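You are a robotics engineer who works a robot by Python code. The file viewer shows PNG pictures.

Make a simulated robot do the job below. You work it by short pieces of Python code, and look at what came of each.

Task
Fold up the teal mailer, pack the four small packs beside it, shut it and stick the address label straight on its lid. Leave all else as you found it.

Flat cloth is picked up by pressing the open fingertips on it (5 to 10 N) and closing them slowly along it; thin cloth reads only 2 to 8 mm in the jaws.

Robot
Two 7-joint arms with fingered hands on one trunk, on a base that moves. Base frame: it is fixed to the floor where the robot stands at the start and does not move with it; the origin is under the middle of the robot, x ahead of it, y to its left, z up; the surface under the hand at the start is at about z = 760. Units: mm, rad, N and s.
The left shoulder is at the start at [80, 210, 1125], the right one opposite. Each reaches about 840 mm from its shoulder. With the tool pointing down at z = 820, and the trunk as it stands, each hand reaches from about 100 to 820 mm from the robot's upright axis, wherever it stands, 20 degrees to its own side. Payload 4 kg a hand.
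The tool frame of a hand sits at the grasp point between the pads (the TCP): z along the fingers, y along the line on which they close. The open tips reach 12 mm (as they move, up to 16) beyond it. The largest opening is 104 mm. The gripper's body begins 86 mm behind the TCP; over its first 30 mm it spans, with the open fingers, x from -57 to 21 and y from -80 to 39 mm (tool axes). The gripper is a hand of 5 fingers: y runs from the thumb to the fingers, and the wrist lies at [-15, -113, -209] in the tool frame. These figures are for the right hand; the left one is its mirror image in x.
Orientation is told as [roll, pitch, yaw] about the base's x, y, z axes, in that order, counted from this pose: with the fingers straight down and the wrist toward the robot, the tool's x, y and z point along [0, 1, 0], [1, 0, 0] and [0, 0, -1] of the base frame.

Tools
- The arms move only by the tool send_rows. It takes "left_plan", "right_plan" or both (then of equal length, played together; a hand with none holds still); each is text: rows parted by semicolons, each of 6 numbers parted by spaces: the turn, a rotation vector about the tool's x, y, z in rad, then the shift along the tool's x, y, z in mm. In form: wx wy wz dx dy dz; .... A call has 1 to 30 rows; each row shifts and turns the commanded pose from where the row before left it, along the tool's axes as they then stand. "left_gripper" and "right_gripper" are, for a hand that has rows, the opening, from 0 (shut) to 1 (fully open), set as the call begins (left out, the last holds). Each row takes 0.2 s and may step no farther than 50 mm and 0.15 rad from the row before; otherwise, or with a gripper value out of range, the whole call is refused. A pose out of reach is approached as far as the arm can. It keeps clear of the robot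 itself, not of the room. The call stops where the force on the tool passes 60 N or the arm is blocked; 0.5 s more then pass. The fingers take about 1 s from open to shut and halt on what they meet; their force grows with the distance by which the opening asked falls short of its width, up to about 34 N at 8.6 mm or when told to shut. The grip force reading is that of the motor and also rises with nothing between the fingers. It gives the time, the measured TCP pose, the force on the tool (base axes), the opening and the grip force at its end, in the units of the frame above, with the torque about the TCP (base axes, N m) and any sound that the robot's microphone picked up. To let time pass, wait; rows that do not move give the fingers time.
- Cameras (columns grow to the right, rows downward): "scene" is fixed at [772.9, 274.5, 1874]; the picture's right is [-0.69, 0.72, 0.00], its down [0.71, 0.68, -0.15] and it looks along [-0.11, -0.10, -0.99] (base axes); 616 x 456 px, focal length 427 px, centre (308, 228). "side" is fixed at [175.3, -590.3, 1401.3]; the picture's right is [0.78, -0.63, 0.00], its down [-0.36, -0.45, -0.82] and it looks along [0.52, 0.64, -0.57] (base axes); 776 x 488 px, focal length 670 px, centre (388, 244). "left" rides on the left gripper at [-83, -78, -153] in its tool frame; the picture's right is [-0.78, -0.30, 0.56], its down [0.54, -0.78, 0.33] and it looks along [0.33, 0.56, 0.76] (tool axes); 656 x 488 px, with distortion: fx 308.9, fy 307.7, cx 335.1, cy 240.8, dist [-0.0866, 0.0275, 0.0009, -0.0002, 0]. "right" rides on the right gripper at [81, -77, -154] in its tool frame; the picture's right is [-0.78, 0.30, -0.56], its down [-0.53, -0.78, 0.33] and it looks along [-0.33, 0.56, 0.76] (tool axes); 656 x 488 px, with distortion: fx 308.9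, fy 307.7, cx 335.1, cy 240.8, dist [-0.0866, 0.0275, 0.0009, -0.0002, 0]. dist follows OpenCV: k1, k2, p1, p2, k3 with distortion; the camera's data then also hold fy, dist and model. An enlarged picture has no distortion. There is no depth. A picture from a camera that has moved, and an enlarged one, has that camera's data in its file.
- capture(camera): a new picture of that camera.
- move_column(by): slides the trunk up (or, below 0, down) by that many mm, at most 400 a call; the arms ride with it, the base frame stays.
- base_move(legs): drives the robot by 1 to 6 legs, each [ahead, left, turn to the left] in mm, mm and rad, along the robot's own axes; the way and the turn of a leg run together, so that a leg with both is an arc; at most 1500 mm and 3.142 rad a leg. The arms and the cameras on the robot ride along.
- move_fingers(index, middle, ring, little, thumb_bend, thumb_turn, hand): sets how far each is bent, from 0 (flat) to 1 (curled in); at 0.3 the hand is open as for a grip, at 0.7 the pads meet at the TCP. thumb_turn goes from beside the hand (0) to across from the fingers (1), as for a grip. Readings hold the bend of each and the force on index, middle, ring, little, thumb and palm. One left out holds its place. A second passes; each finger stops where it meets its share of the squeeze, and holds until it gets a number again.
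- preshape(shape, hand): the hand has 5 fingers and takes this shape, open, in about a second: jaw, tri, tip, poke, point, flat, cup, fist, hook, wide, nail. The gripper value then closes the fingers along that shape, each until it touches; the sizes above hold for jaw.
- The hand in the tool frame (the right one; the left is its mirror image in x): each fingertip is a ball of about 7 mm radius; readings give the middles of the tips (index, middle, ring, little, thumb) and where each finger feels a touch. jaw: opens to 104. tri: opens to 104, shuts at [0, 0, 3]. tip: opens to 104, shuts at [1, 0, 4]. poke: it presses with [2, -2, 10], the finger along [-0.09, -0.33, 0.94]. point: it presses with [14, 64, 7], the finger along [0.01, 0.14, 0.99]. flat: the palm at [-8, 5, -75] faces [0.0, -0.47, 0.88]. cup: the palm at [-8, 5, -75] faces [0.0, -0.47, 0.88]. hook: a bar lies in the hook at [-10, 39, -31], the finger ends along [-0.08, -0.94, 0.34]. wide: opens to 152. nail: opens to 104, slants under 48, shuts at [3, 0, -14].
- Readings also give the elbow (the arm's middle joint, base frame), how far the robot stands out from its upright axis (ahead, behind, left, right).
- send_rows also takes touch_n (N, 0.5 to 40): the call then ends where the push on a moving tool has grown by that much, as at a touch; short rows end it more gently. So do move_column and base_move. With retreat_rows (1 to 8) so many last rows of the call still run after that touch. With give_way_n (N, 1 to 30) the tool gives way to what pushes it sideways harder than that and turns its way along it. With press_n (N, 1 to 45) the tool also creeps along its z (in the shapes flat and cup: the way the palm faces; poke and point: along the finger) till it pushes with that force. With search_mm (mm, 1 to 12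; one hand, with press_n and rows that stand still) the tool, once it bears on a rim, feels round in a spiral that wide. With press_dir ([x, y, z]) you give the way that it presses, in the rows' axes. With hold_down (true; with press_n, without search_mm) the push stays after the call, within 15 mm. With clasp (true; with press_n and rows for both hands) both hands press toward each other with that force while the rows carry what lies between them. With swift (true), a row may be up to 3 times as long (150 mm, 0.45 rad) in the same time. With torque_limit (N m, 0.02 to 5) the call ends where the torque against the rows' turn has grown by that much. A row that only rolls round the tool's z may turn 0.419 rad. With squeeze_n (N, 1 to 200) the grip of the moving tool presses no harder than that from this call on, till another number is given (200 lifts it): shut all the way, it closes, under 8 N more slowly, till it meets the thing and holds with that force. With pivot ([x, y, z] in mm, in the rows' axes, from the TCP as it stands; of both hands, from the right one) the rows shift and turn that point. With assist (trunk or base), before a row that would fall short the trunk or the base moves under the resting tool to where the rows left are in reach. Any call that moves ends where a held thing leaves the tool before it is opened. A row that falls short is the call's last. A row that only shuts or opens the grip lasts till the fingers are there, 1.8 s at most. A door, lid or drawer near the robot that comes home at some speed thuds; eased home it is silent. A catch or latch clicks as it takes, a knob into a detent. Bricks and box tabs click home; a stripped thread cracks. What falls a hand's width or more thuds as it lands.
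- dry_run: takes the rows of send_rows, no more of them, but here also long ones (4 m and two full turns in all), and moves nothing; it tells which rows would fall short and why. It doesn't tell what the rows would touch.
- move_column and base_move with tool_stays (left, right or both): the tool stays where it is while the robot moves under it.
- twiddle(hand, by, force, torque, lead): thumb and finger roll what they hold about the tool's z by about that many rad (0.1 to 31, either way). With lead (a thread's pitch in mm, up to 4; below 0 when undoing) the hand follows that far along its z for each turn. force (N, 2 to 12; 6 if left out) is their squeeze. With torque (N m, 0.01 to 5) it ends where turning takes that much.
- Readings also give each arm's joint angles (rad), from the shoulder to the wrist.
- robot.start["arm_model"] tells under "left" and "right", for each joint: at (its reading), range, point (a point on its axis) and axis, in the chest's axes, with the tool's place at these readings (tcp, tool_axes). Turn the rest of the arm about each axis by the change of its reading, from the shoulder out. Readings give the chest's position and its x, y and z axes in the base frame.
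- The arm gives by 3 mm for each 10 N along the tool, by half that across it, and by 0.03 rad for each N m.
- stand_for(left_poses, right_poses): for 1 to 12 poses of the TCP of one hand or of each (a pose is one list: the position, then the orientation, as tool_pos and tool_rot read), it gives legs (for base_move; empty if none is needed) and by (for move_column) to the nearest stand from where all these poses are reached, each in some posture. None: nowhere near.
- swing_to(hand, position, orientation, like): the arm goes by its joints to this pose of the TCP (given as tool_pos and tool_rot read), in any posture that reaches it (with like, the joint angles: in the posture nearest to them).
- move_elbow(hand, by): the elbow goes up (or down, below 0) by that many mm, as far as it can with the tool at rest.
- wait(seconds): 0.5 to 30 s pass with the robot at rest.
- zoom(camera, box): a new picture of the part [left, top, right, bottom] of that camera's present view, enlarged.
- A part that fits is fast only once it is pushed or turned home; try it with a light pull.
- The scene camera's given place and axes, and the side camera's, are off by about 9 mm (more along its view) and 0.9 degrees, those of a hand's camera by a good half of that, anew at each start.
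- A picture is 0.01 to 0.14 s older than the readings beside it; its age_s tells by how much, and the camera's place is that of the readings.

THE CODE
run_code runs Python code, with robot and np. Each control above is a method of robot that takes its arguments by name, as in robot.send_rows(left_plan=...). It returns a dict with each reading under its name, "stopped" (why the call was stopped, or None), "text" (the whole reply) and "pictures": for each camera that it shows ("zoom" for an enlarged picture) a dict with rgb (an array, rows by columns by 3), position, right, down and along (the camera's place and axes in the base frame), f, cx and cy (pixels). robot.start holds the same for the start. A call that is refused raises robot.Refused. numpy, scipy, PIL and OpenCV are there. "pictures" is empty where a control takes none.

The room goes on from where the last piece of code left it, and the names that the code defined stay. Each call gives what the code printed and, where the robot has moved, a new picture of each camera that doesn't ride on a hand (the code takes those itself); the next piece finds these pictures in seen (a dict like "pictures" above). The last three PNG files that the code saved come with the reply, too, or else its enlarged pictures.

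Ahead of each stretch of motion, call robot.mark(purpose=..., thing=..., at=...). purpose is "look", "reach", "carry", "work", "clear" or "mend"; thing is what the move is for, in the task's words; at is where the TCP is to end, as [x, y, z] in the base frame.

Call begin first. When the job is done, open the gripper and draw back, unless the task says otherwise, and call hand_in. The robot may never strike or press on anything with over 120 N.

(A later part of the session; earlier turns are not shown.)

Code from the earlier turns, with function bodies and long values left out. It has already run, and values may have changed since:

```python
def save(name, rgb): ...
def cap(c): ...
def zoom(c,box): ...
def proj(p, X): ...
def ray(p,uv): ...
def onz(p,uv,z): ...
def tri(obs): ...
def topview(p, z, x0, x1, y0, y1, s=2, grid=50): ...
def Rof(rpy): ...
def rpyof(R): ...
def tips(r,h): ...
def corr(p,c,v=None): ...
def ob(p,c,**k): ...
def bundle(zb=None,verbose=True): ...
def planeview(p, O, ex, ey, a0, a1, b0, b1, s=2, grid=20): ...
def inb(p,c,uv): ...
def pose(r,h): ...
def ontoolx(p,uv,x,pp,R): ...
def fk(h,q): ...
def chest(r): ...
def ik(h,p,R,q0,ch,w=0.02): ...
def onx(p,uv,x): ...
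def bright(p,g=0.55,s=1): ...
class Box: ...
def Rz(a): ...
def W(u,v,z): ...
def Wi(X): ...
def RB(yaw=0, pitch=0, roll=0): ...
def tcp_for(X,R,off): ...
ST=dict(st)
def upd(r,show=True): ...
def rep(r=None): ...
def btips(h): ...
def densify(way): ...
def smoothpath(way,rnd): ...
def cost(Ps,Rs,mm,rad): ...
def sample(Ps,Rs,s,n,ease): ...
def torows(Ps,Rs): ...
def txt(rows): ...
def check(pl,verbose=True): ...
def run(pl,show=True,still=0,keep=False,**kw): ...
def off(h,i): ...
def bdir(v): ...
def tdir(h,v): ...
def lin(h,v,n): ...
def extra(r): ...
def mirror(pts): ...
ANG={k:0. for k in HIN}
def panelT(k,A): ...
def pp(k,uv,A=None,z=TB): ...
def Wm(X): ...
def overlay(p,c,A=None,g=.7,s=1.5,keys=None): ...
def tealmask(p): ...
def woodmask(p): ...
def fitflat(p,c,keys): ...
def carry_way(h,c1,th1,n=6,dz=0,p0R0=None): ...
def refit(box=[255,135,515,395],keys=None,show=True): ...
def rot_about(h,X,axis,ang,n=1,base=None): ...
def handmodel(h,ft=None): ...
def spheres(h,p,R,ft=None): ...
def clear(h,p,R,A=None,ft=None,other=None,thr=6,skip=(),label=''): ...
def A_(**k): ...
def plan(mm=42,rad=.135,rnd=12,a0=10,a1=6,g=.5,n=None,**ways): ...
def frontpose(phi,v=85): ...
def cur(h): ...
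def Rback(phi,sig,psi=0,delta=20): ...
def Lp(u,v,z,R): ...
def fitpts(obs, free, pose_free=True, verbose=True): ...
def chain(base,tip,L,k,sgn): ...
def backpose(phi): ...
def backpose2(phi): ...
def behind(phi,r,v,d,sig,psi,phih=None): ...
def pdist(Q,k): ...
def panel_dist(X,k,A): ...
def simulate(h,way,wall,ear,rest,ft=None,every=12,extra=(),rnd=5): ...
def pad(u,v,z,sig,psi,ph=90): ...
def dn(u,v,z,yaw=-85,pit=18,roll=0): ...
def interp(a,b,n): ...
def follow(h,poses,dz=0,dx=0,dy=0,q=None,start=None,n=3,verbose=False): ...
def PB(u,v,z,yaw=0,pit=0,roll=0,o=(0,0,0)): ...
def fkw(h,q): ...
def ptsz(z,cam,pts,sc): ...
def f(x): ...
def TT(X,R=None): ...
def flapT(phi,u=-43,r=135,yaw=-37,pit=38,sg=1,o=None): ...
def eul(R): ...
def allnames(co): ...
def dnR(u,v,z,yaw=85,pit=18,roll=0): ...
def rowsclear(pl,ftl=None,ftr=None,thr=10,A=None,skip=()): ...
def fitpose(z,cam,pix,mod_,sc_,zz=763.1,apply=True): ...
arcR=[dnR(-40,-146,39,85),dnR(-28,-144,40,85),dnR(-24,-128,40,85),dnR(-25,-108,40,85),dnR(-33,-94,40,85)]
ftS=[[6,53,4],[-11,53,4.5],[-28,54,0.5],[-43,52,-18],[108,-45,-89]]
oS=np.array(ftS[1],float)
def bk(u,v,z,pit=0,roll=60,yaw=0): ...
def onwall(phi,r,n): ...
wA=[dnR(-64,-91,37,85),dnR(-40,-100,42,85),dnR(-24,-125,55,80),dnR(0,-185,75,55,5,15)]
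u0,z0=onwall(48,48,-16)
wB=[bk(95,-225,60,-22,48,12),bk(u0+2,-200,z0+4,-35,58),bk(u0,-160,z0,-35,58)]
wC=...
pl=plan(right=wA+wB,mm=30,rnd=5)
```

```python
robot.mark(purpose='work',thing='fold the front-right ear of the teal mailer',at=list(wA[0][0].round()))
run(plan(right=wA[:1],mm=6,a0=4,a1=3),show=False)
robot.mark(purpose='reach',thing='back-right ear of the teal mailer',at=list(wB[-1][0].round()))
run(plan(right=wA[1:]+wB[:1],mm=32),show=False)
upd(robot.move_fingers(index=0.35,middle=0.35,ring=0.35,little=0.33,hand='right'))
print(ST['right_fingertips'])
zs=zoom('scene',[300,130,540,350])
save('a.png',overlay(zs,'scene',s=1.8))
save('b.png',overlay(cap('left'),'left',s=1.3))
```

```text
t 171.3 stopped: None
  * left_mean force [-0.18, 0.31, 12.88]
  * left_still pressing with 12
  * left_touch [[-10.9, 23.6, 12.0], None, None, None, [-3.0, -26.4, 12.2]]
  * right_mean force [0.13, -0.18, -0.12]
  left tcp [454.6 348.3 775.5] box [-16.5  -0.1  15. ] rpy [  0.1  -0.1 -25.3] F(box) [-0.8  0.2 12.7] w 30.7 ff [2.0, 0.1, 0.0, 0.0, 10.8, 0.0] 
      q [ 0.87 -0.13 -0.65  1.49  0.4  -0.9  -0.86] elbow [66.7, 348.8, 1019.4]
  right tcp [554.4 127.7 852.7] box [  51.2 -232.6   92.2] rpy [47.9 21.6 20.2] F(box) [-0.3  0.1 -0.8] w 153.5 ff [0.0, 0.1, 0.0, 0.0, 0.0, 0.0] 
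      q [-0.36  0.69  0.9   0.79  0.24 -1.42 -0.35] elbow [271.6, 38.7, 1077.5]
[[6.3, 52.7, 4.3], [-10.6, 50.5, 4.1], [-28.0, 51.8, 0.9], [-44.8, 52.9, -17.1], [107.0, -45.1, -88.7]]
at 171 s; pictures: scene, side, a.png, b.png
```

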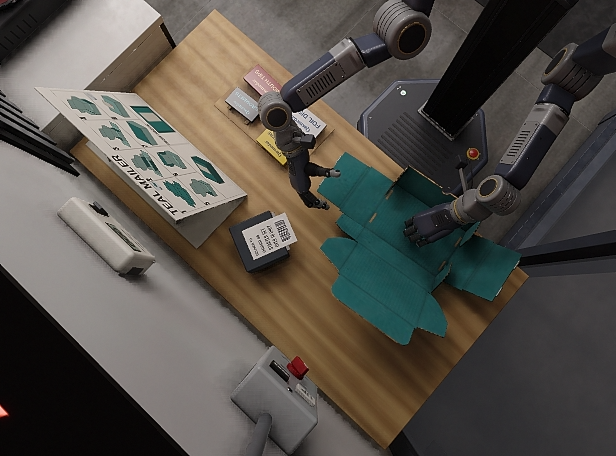

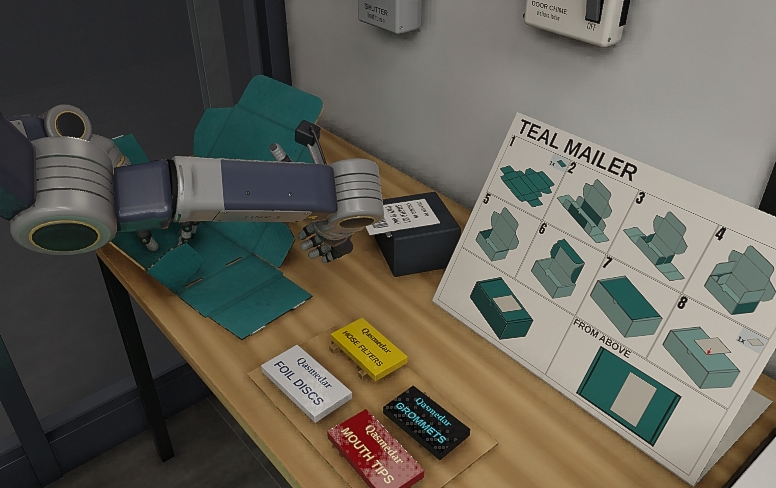

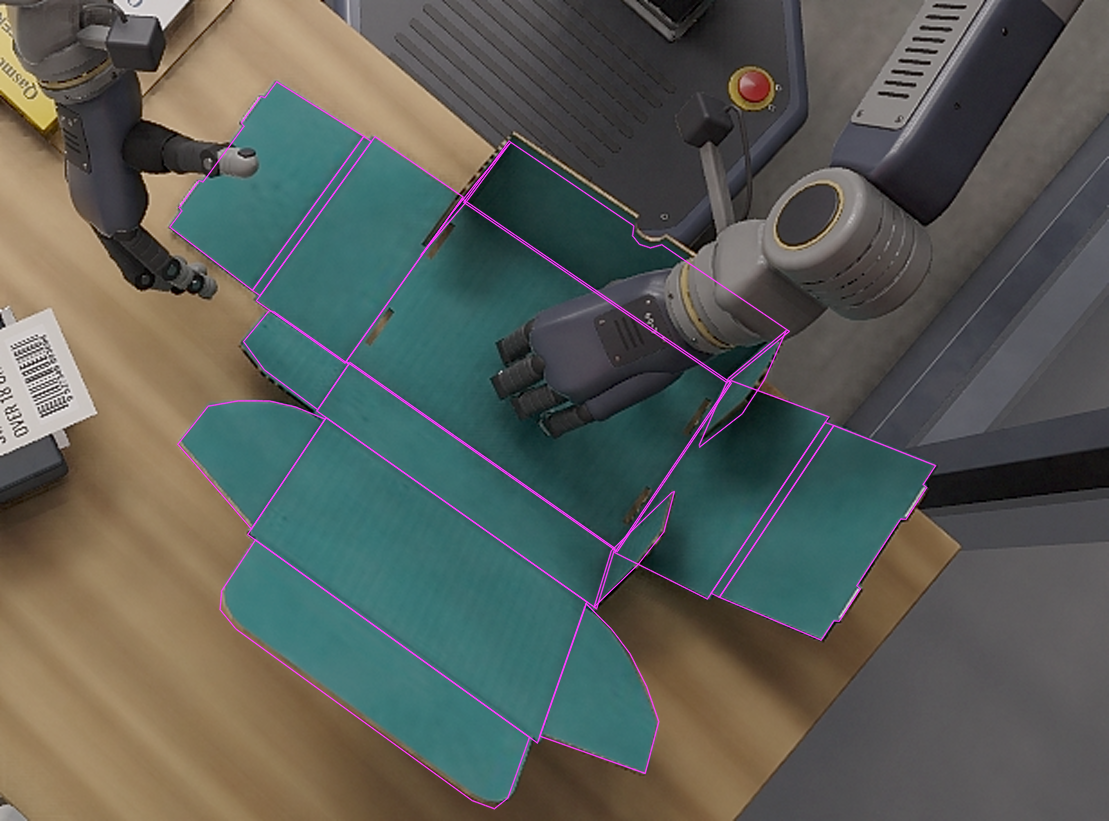

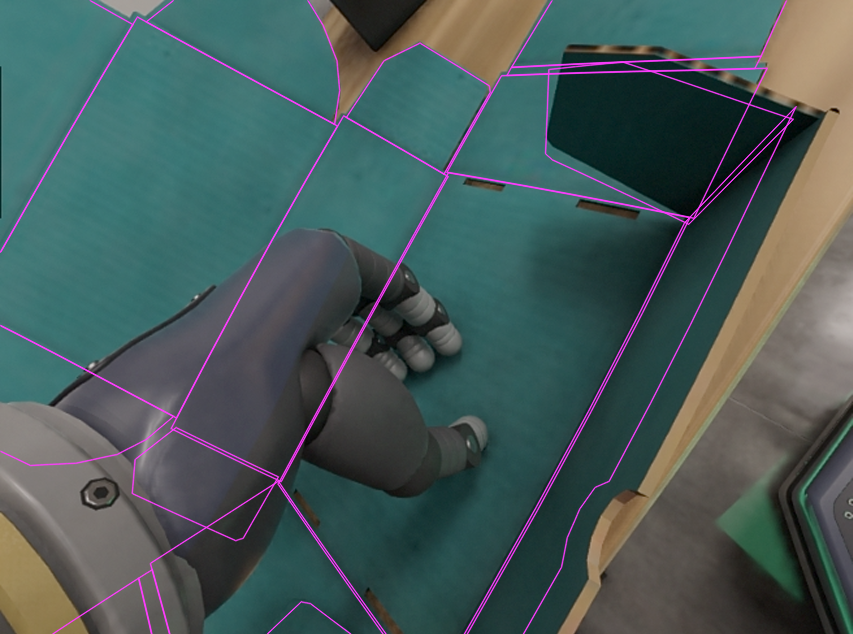

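```python
ANG.update(front=60,efR=85)
oS=np.array(ST['right_fingertips'][1])
u0,z0=onwall(48,48,-18)
wB=[bk(u0+3,-205,z0+6,-35,58),bk(u0,-161,z0,-35,58)]
wC=[bk(onwall(62,47,-4)[0],-162,onwall(62,47,-4)[1],-24,59),bk(onwall(78,47,4)[0],-163,onwall(78,47,4)[1],-10,60),bk(56,-160,46,0),bk(42,-145,46,0),bk(40,-126,46,0),bk(48,-100,45,-5),bk(63,-79,42,-10),bk(75,-68,40,-14)]
pl=plan(right=wB,mm=18,rnd=5); check(pl)
run(pl,show=False)
robot.mark(purpose='work',thing='fold the back-right ear of the teal mailer',at=list(wC[-1][0].round()))
run(plan(right=wC[:4],mm=14,rnd=6))
save('a.png',bright(cap('left')))
save('b.png',overlay(zoom('scene',[280,130,480,330]),'scene',A=A_(back=80,ebR=62),s=1.5))
```

```text
right 8 rows; max err 0.0 0.0 elbow ymax 46.0 wrist ymax 16.0 elbow zmin 1076.0 q end [-0.36  0.77  0.95  0.47  0.21 -1.15  0.01]
every row is in reach
right fingertips at the last pose, as now bent (base frame): [[618.0, 218.0, 794.0], [610.0, 207.0, 784.0], [605.0, 195.0, 773.0], [606.0, 171.0, 769.0], [619.0, 193.0, 961.0]]
t 175.6 stopped: None
  * left_still pressing with 12
  * left_touch [[-8.0, 24.6, 12.1], None, None, None, [-3.3, -27.6, 12.1]]
  * right_touch [[8.0, 48.8, 8.1], None, None, None, None]
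  * right joints allow a turn about the tool's z of [2.618, -0.873]
  left tcp [454.6 348.3 775.4] box [-16.5  -0.1  14.9] rpy [  0.1   0.  -25.3] F(box) [-0.2  0.6 12.7] w 31.4 ff [1.3, 0.0, 0.0, 0.0, 11.1, 0.0] 
      q [ 0.87 -0.12 -0.65  1.49  0.4  -0.91 -0.85] elbow [64.3, 350.0, 1018.6]
  right tcp [483.2 205.7 817.1] box [  -8.3 -145.3   56.6] rpy [60.1 -0.1  8. ] F(box) [-0.2 -1.4  1. ] w 153.5 ff [1.1, 0.1, 0.0, 0.0, 0.1, 0.0] 
      q [-1.15  0.25  1.37  1.05  1.09 -0.98 -0.62] elbow [118.8, 31.2, 1022.1]
at 176 s; pictures: scene, side, a.png, b.png
```

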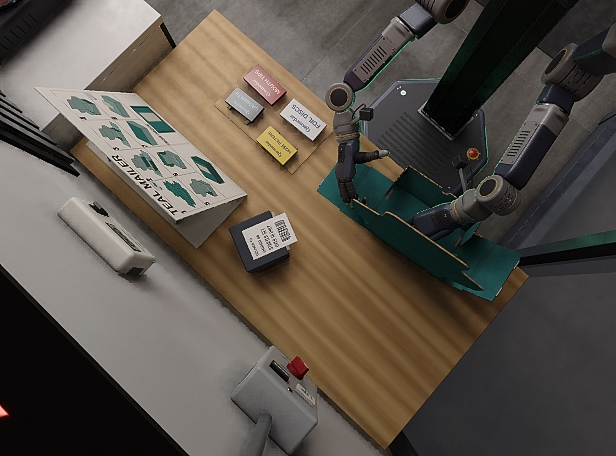

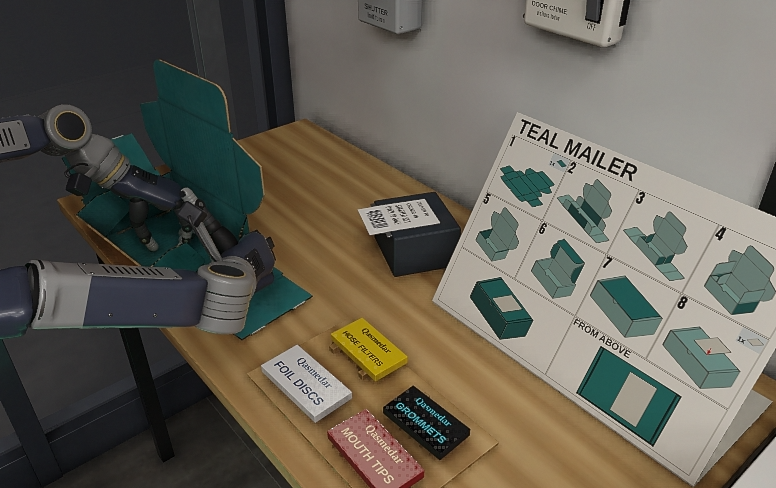

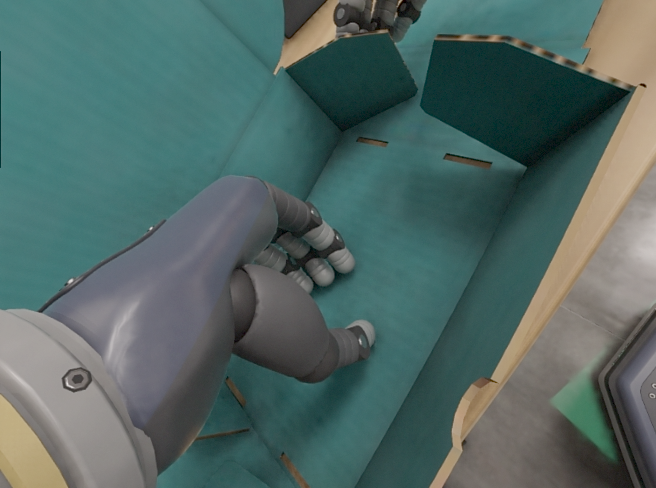

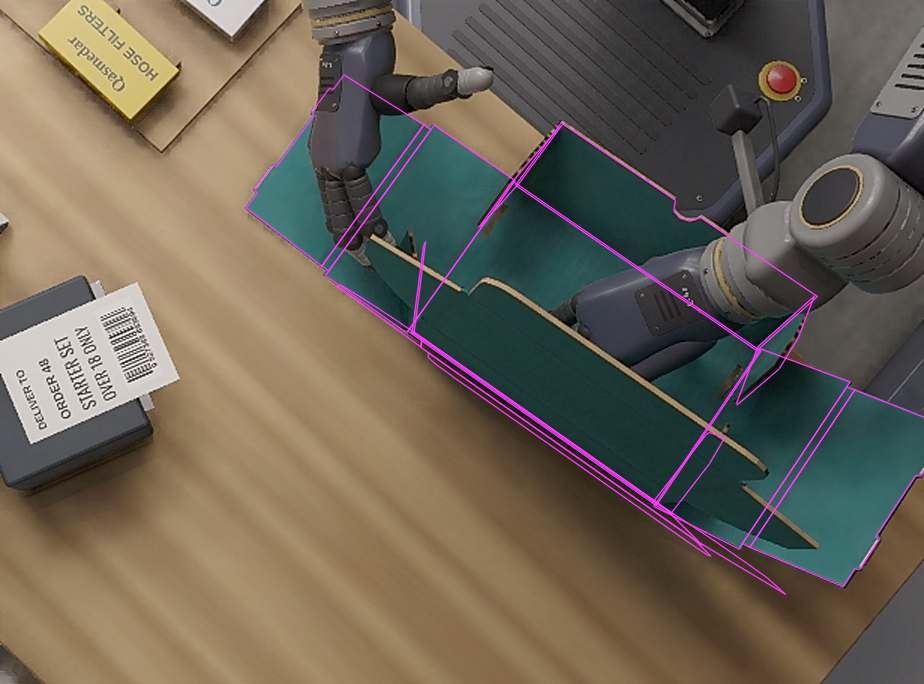

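```python
wC2=[bk(39,-126,45,0),bk(44,-103,44,-3),bk(56,-85,42,-8)]
run(plan(right=wC2,mm=10,rnd=6),touch_n=3.5)
save('a.png',bright(cap('left')))
save('b.png',overlay(zoom('scene',[280,130,480,330]),'scene',A=A_(back=60,ebR=135),s=1.5))
```

```text
t 179.6 stopped: None
  * left_still pressing with 12
  * left_touch [[-9.6, 24.7, 11.7], None, None, None, [-4.6, -27.0, 12.2]]
  * right_touch [[24.3, 83.4, -4.1], None, None, None, None]
  * right joints allow a turn about the tool's z of [2.094, -0.873]
  left tcp [454.9 348.7 775.5] box [-16.2   0.2  15. ] rpy [  0.1  -0.5 -25.5] F(box) [-0.3  1.4 12.1] w 31.7 ff [5.2, 0.0, 0.0, 0.0, 6.7, 0.0] 
      q [ 0.87 -0.13 -0.65  1.49  0.41 -0.9  -0.86] elbow [64.3, 350.0, 1018.6]
  right tcp [488.4 271.4 820.2] box [  6.1 -81.   59.8] rpy [60.   8.3  8.1] F(box) [-1.2 -0.7  0.3] w 152.0 ff [0.9, 0.0, 0.0, 0.0, 0.0, 0.1] 
      q [-1.14  0.38  1.28  1.01  0.85 -0.89 -0.37] elbow [133.1, 63.2, 1030.9]
at 180 s; pictures: scene, side, a.png, b.png
```

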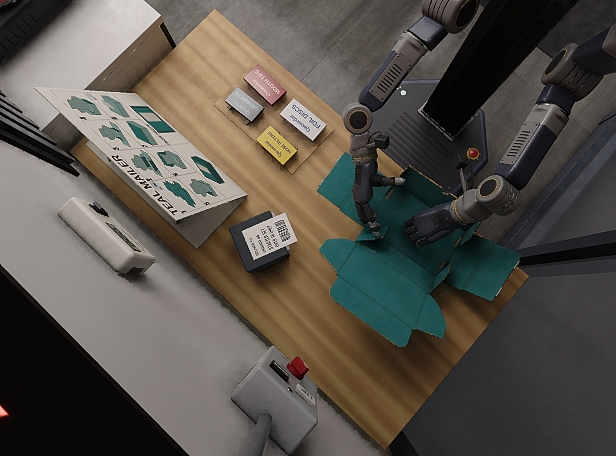

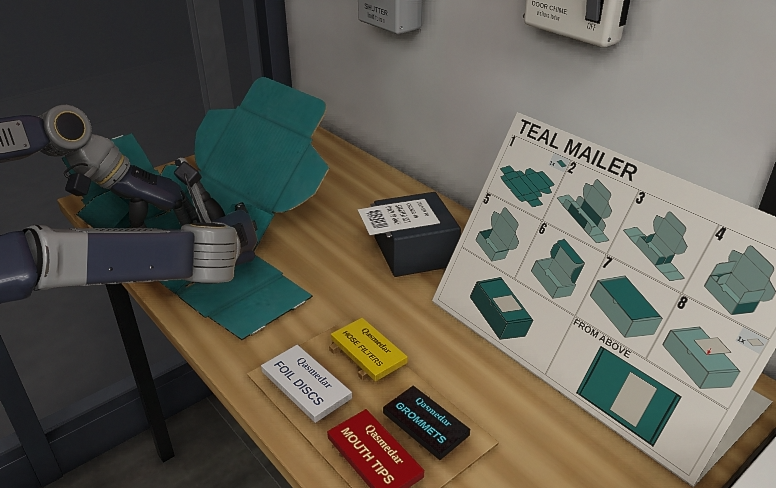

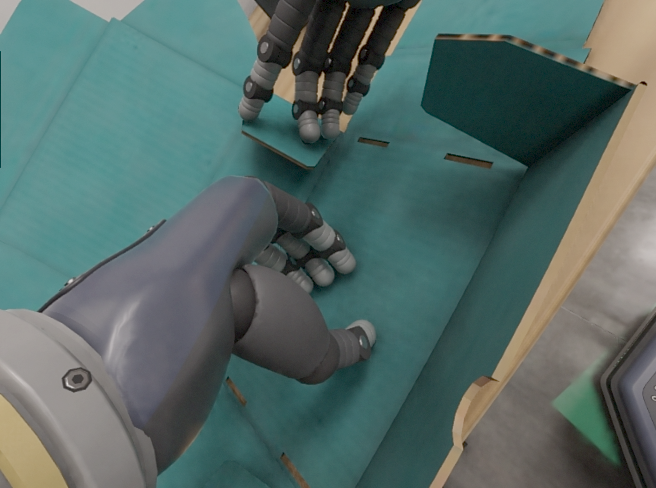

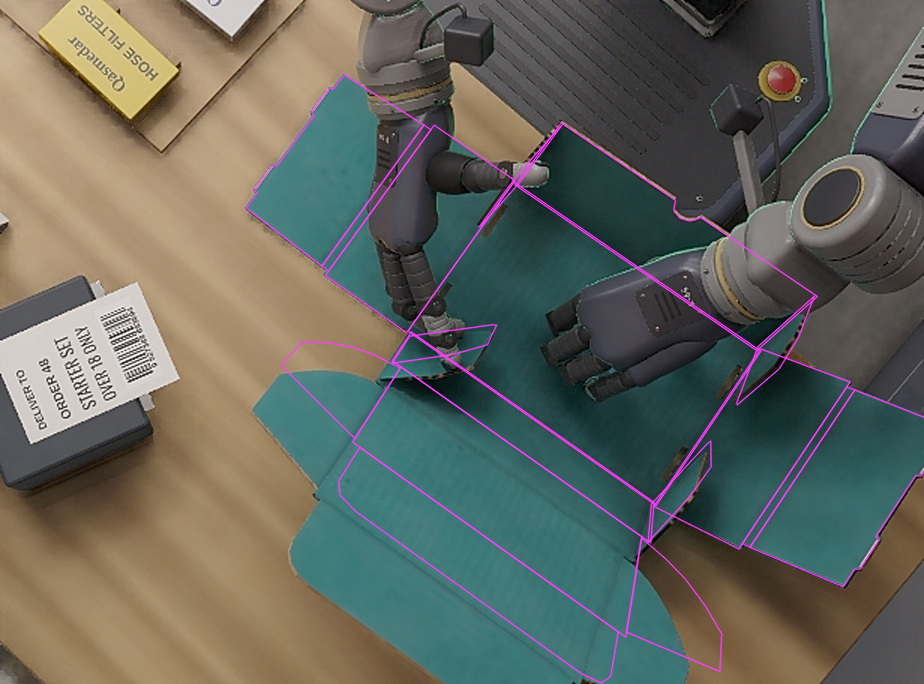

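```python
print(ST['right_fingertips'],ST['right_bend']); print(btips('right'))
A1=A_(back=46,ebR=137)
save('a.png',overlay(zoom('left',[190,20,430,200]),'left',A=A1,s=1.5))
save('b.png',overlay(zoom('scene',[330,190,430,280]),'scene',A=A1,s=1.5))
for e in (137,150,160,170):
    print(e,pp('ebR',[(74.5,-173),(128.5,-176.5),(142,-154),(100,-150)],A_(back=44,ebR=e),z=0).round())
```

```text
[[26.3, 74.7, -7.0], [-11.3, 53.2, 4.1], [-28.3, 52.7, 1.4], [-43.9, 53.7, -18.0], [107.0, -45.1, -88.7]] [0.16, 0.35, 0.35, 0.33, 0.03, 0.0]
[[  83.8  -73.9   75. ]
 [  57.   -83.1   40.4]
 [  54.6  -94.    27.2]
 [  55.1 -118.6   23.3]
 [ -18.9 -104.3  201.8]]
137 [[ 43. -65.  35.]
 [ 80. -62.  74.]
 [101. -79.  73.]
 [ 72. -82.  41.]]
150 [[ 51. -56.  27.]
 [ 89. -53.  66.]
 [106. -73.  67.]
 [ 77. -76.  36.]]
160 [[ 58. -51.  20.]
 [ 96. -48.  58.]
 [111. -69.  62.]
 [ 82. -73.  32.]]
170 [[ 65. -48.  12.]
 [104. -45.  50.]
 [116. -67.  57.]
 [ 86. -71.  27.]]
at 180 s; pictures: a.png, b.png
```

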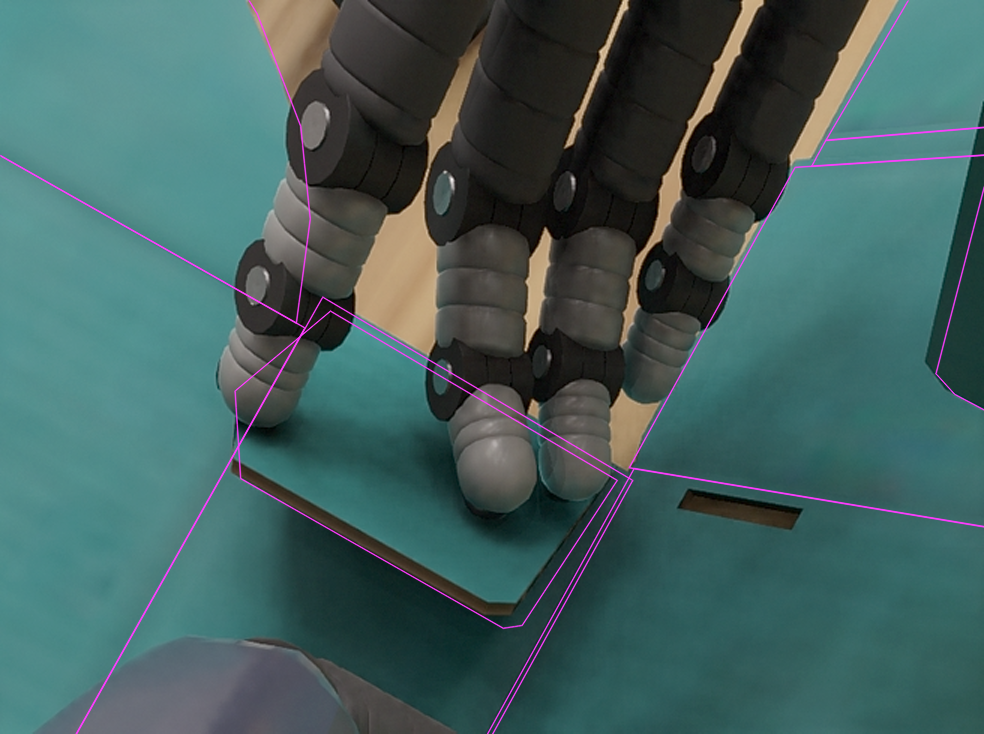

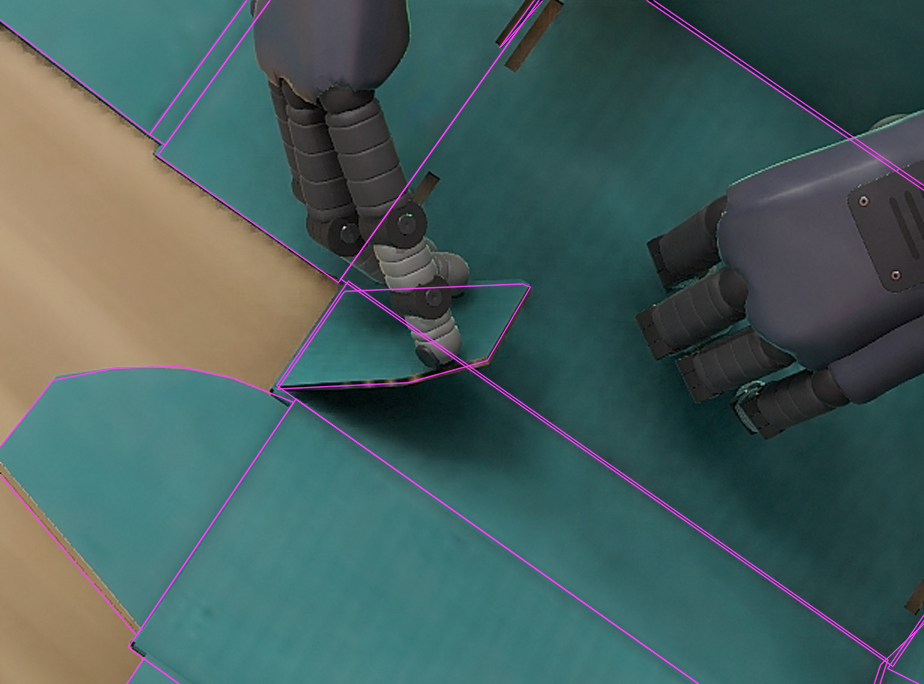

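```python
run(plan(right=[bk(68,-75,38,-15),bk(80,-68,34,-21)],mm=9,rnd=4),touch_n=3.5)
A1=A_(back=43,ebR=168)
print(btips('right'))
save('a.png',overlay(zoom('left',[190,20,430,200]),'left',A=A1,s=1.5))
save('b.png',overlay(zoom('scene',[330,190,430,280]),'scene',A=A1,s=1.5))
```

```text
t 181.8 stopped: stopped in row 5 (right hand): the force on the tool changed by as much as was asked; the commanded pose now lies on the row's line, as far along as the tool got
  * left_still pressing with 12
  * left_touch [[-10.2, 22.9, 12.0], None, None, None, [-4.1, -27.0, 11.6]]
  * right_touch [None, None, [-32.0, 61.0, -2.1], None, None]
  * right joints allow a turn about the tool's z of [1.396, -0.698]
  * stopped in row 5 (right hand) the force on the tool changed by as much as was asked; the commanded pose now lies on the row's line, as far along as the tool got
  left tcp [455.3 348.3 775.1] box [-15.9  -0.2  14.6] rpy [  0.1  -0.3 -25.3] F(box) [ 0.7 -0.1 10.9] w 34.2 ff [3.7, 0.1, 0.0, 0.1, 7.0, 0.1] 
      q [ 0.87 -0.13 -0.65  1.49  0.41 -0.9  -0.86] elbow [64.8, 348.2, 1020.6]
  right tcp [517.5 289.1 823.3] box [ 37.4 -67.6  62.8] rpy [59.9 20.2  7.9] F(box) [-2.1 -0.3  0.7] w 149.0 ff [0.0, 0.0, 1.5, 0.1, 0.0, 0.0] 
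      q [-0.91  0.55  1.17  0.87  0.53 -0.97 -0.12] elbow [185.7, 92.2, 1054.6]
[[ 124.2  -61.4   66.7]
 [  83.3  -69.8   33.4]
 [  80.3  -83.9   22.4]
 [  72.  -103.8   14.7]
 [  42.2  -90.7  207. ]]
at 182 s; pictures: scene, side, a.png, b.png
```

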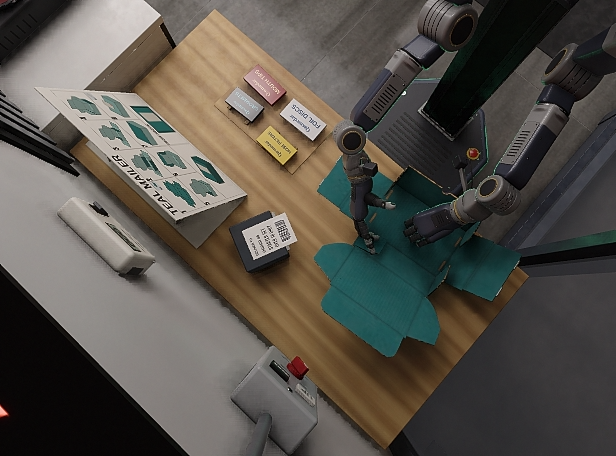

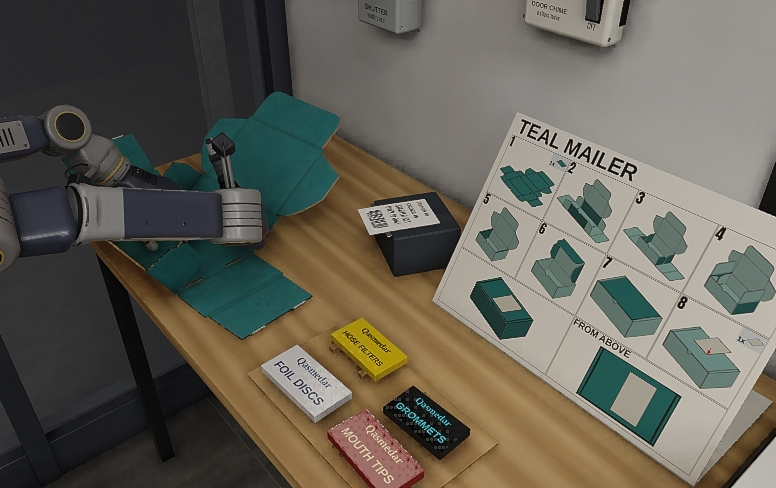

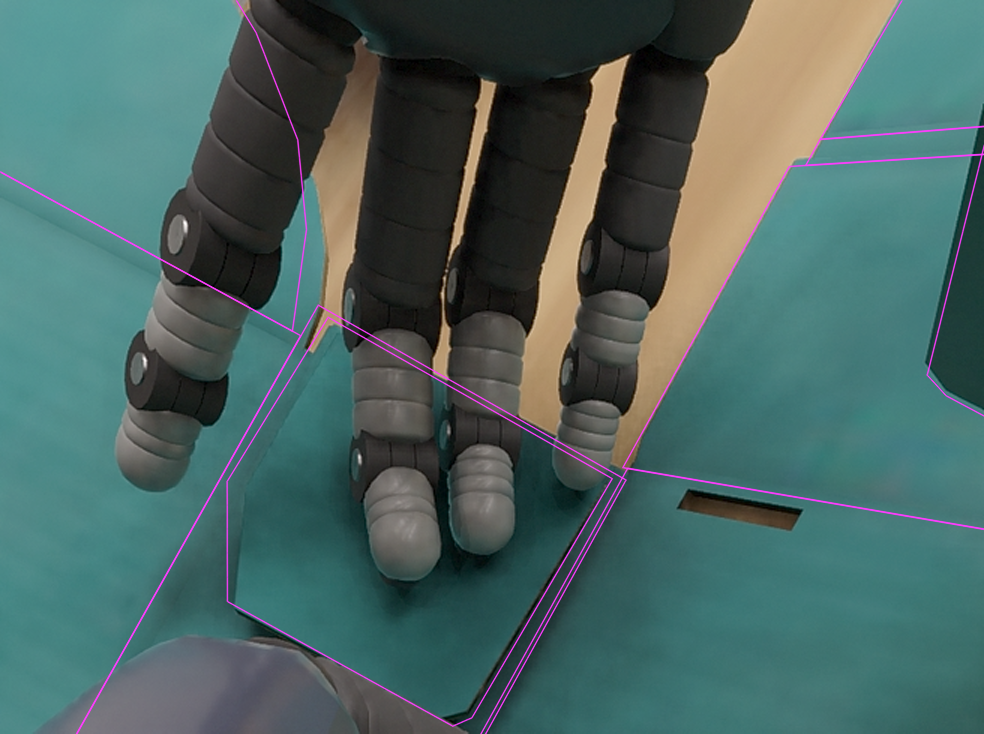

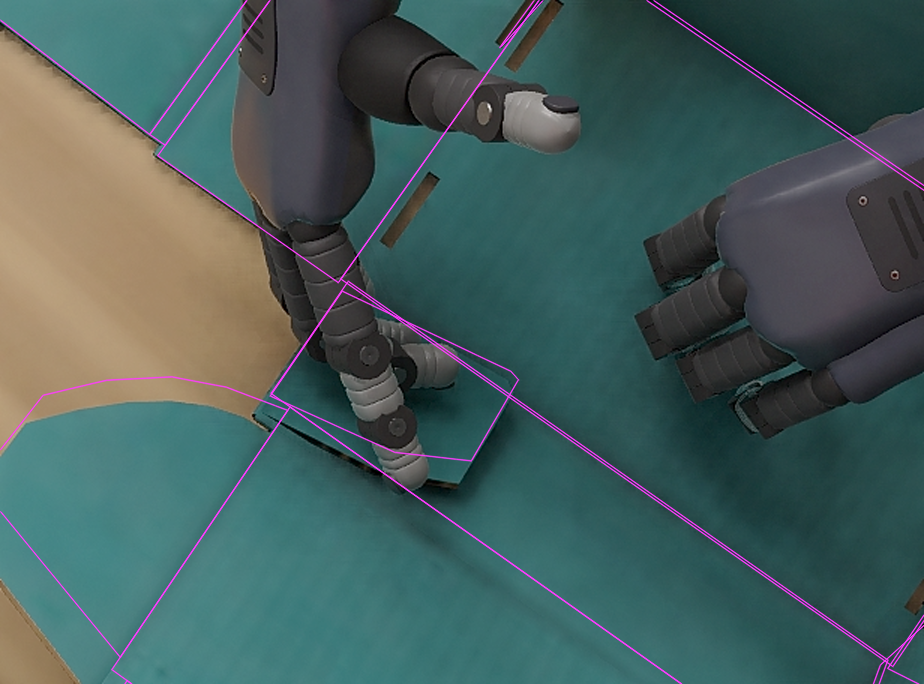

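```python
w=[bk(62,-82,42,-14),bk(48,-118,50,-10),bk(62,-165,56,-14),bk(92,-190,58,-24)]
for p,R in w: clear('right',p,R,A=A_(back=42,ebR=84),other=cur('left'),thr=10,label=str(Wi(p).round()))
pl=plan(right=w,mm=26,rnd=8); check(pl)
robot.mark(purpose='reach',thing='front and back walls of the teal mailer, to hold them upright',at=list(W(0,-85,42).round()))
run(pl,show=False)
upd(robot.move_fingers(index=0.1,middle=0.1,ring=0.1,little=0.1,thumb_bend=0.0,thumb_turn=1.0,hand='right'))
print(ST['right_fingertips'],ST['right_bend'])
zs=zoom('scene',[280,130,540,370])
save('a.png',overlay(zs,'scene',A=A_(back=42,ebR=84),s=1.8))
save('b.png',overlay(cap('left'),'left',A=A_(back=42,ebR=84),s=1.3))
```

```text
[ 16. -80.  65.] hands 57 (middle_tip-index) {'index/ebR': -5, 'middle/ebR': -11, 'ringf/ebR': -10, 'ringf_tip/ebR': 8, 'little/ebR': 0, 'little_tip/ebR': -5}
[   0. -116.   70.] hands 79 (middle_tip-index) {'index/ebR': -3, 'index_tip/ebR': -1, 'middle/ebR': 0, 'middle_tip/ebR': -6, 'ringf_tip/ebR': 9}
[  16. -163.   79.] hands 128 (middle_tip-index) {}
[  50. -188.   89.] hands 163 (middle_tip-index) {}
right 9 rows; max err 0.0 0.0 elbow ymax 89.0 wrist ymax 92.0 elbow zmin 1030.0 q end [-0.57  0.57  1.08  0.9   0.43 -1.29 -0.13]
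every row is in reach
right fingertips at the last pose, as now bent (base frame): [[632.0, 191.0, 848.0], [591.0, 176.0, 817.0], [592.0, 163.0, 806.0], [589.0, 140.0, 800.0], [566.0, 150.0, 993.0]]
t 185.7 stopped: None
  * left_mean force [-0.72, 0.15, 11.99]
  * left_still pressing with 12
  * left_touch [[-8.9, 23.5, 12.0], None, None, None, [-2.9, -26.8, 11.9]]
  * right_mean force [0.2, -0.09, 0.07]
  left tcp [455.1 348.7 775.1] box [-16.    0.2  14.6] rpy [  0.1   0.  -25.5] F(box) [-0.5  0.3 11.7] w 32.3 ff [2.7, 0.0, 0.0, 0.1, 9.1, 0.1] 
      q [ 0.87 -0.13 -0.65  1.49  0.4  -0.9  -0.86] elbow [66.7, 349.0, 1017.4]
  right tcp [548.  171.  848.1] box [  51.  -188.8   87.6] rpy [59.8 24.3  8.2] F(box) [ 0.4  0.9 -0.2] w 154.2 ff [0.0, 0.1, 0.1, 0.0, 0.0, 0.1] 
      q [-0.56  0.57  1.08  0.91  0.43 -1.3  -0.13] elbow [231.9, 57.8, 1057.5]
[[10.1, 85.0, -13.6], [-10.8, 91.8, -6.4], [-31.7, 86.1, -13.1], [-49.4, 68.6, -28.3], [72.2, -70.7, -29.5]] [0.1, 0.1, 0.1, 0.12, 0.1, 0.5]
at 186 s; pictures: scene, side, a.png, b.png
```

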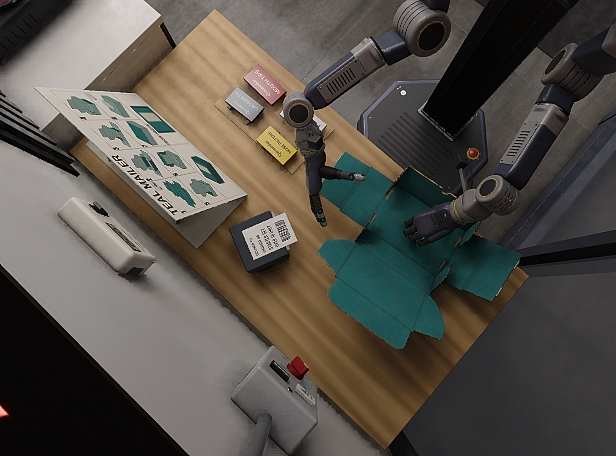

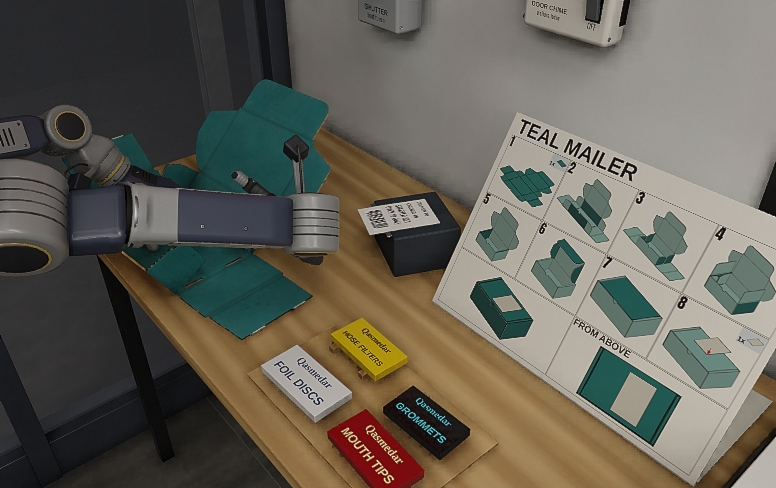

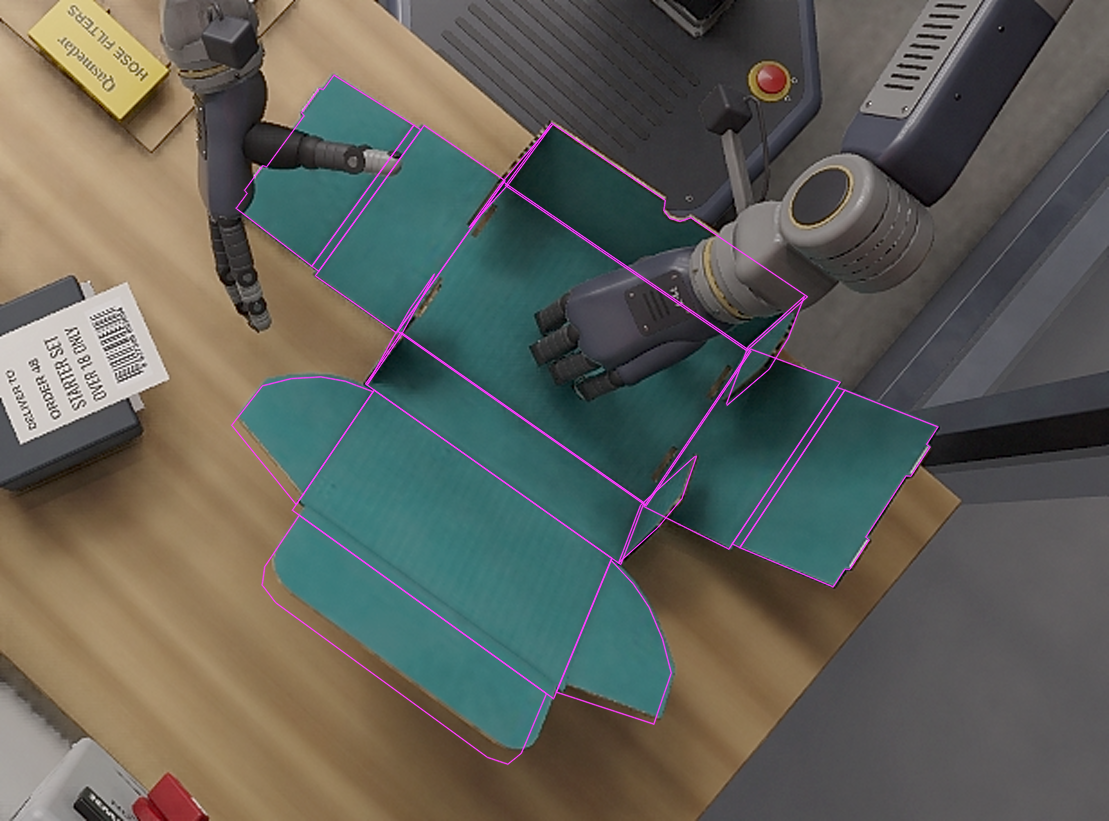

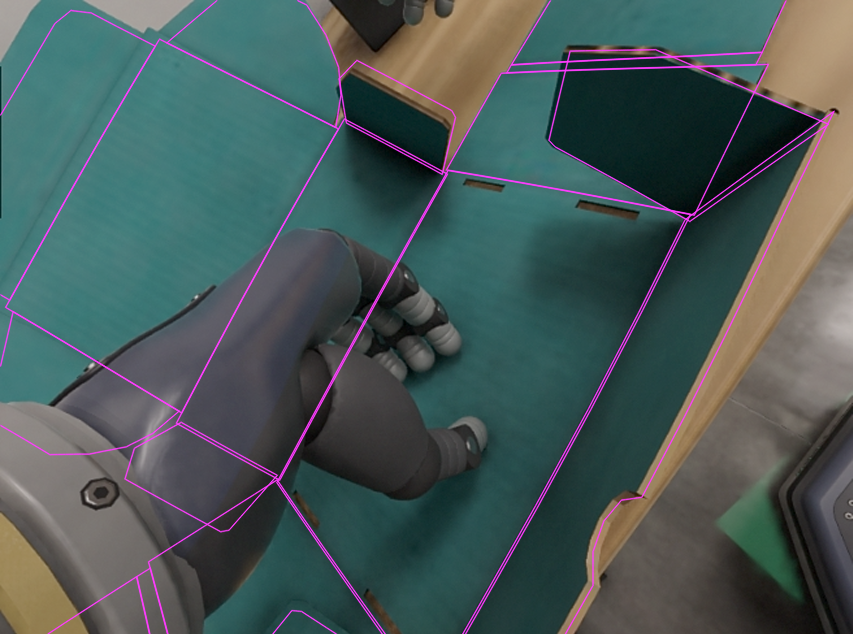

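```python
ANG.update(back=43,ebR=86,lid=-1)
upd(robot.wait(seconds=1.0),show=False)
print(ST['right_fingertips'],ST['right_bend'],ST['right_gripper_width'])
save('a.png',bright(zoom('scene',[270,130,400,260]),s=1.6))
save('b.png',bright(cap('right')))
X_,r_,N_=spheres('right',np.zeros(3),np.eye(3),ST['right_fingertips'])
for x,rr,n in zip(X_,r_,N_):
    if n.startswith(('thumb','middle','thenar')): print(n,x.round(),rr)
```

```text
[[10.1, 85.0, -13.6], [-11.2, 92.8, -7.8], [-31.7, 86.1, -13.1], [-49.6, 69.5, -28.9], [5.1, -73.1, -4.2]] [0.1, 0.1, 0.1, 0.1, 0.17, 0.94] 143.7
thenar [  0. -38. -78.] 18.0
middle [-10.  38. -68.] 9.5
middle [-10.  48. -56.] 9.5
middle [-10.  59. -44.] 9.5
middle [-11.  65. -38.] 9.5
middle [-11.  71. -31.] 9.5
middle [-11.  77. -25.] 9.5
middle [-11.  82. -19.] 9.5
middle [-11.  88. -13.] 7.3
middle_tip [-11.  93.  -8.] 7.3
thumb [  1. -40. -72.] 14.0
thumb [  1. -44. -64.] 14.0
thumb [  2. -48. -56.] 14.0
thumb [  2. -53. -46.] 10.5
thumb [  3. -57. -36.] 10.5
thumb [  3. -62. -27.] 10.5
thumb [  4. -66. -19.] 8.3
thumb [  5. -69. -12.] 8.3
thumb_tip [  5. -73.  -4.] 8.3
at 187 s; pictures: scene, side, a.png, b.png
```

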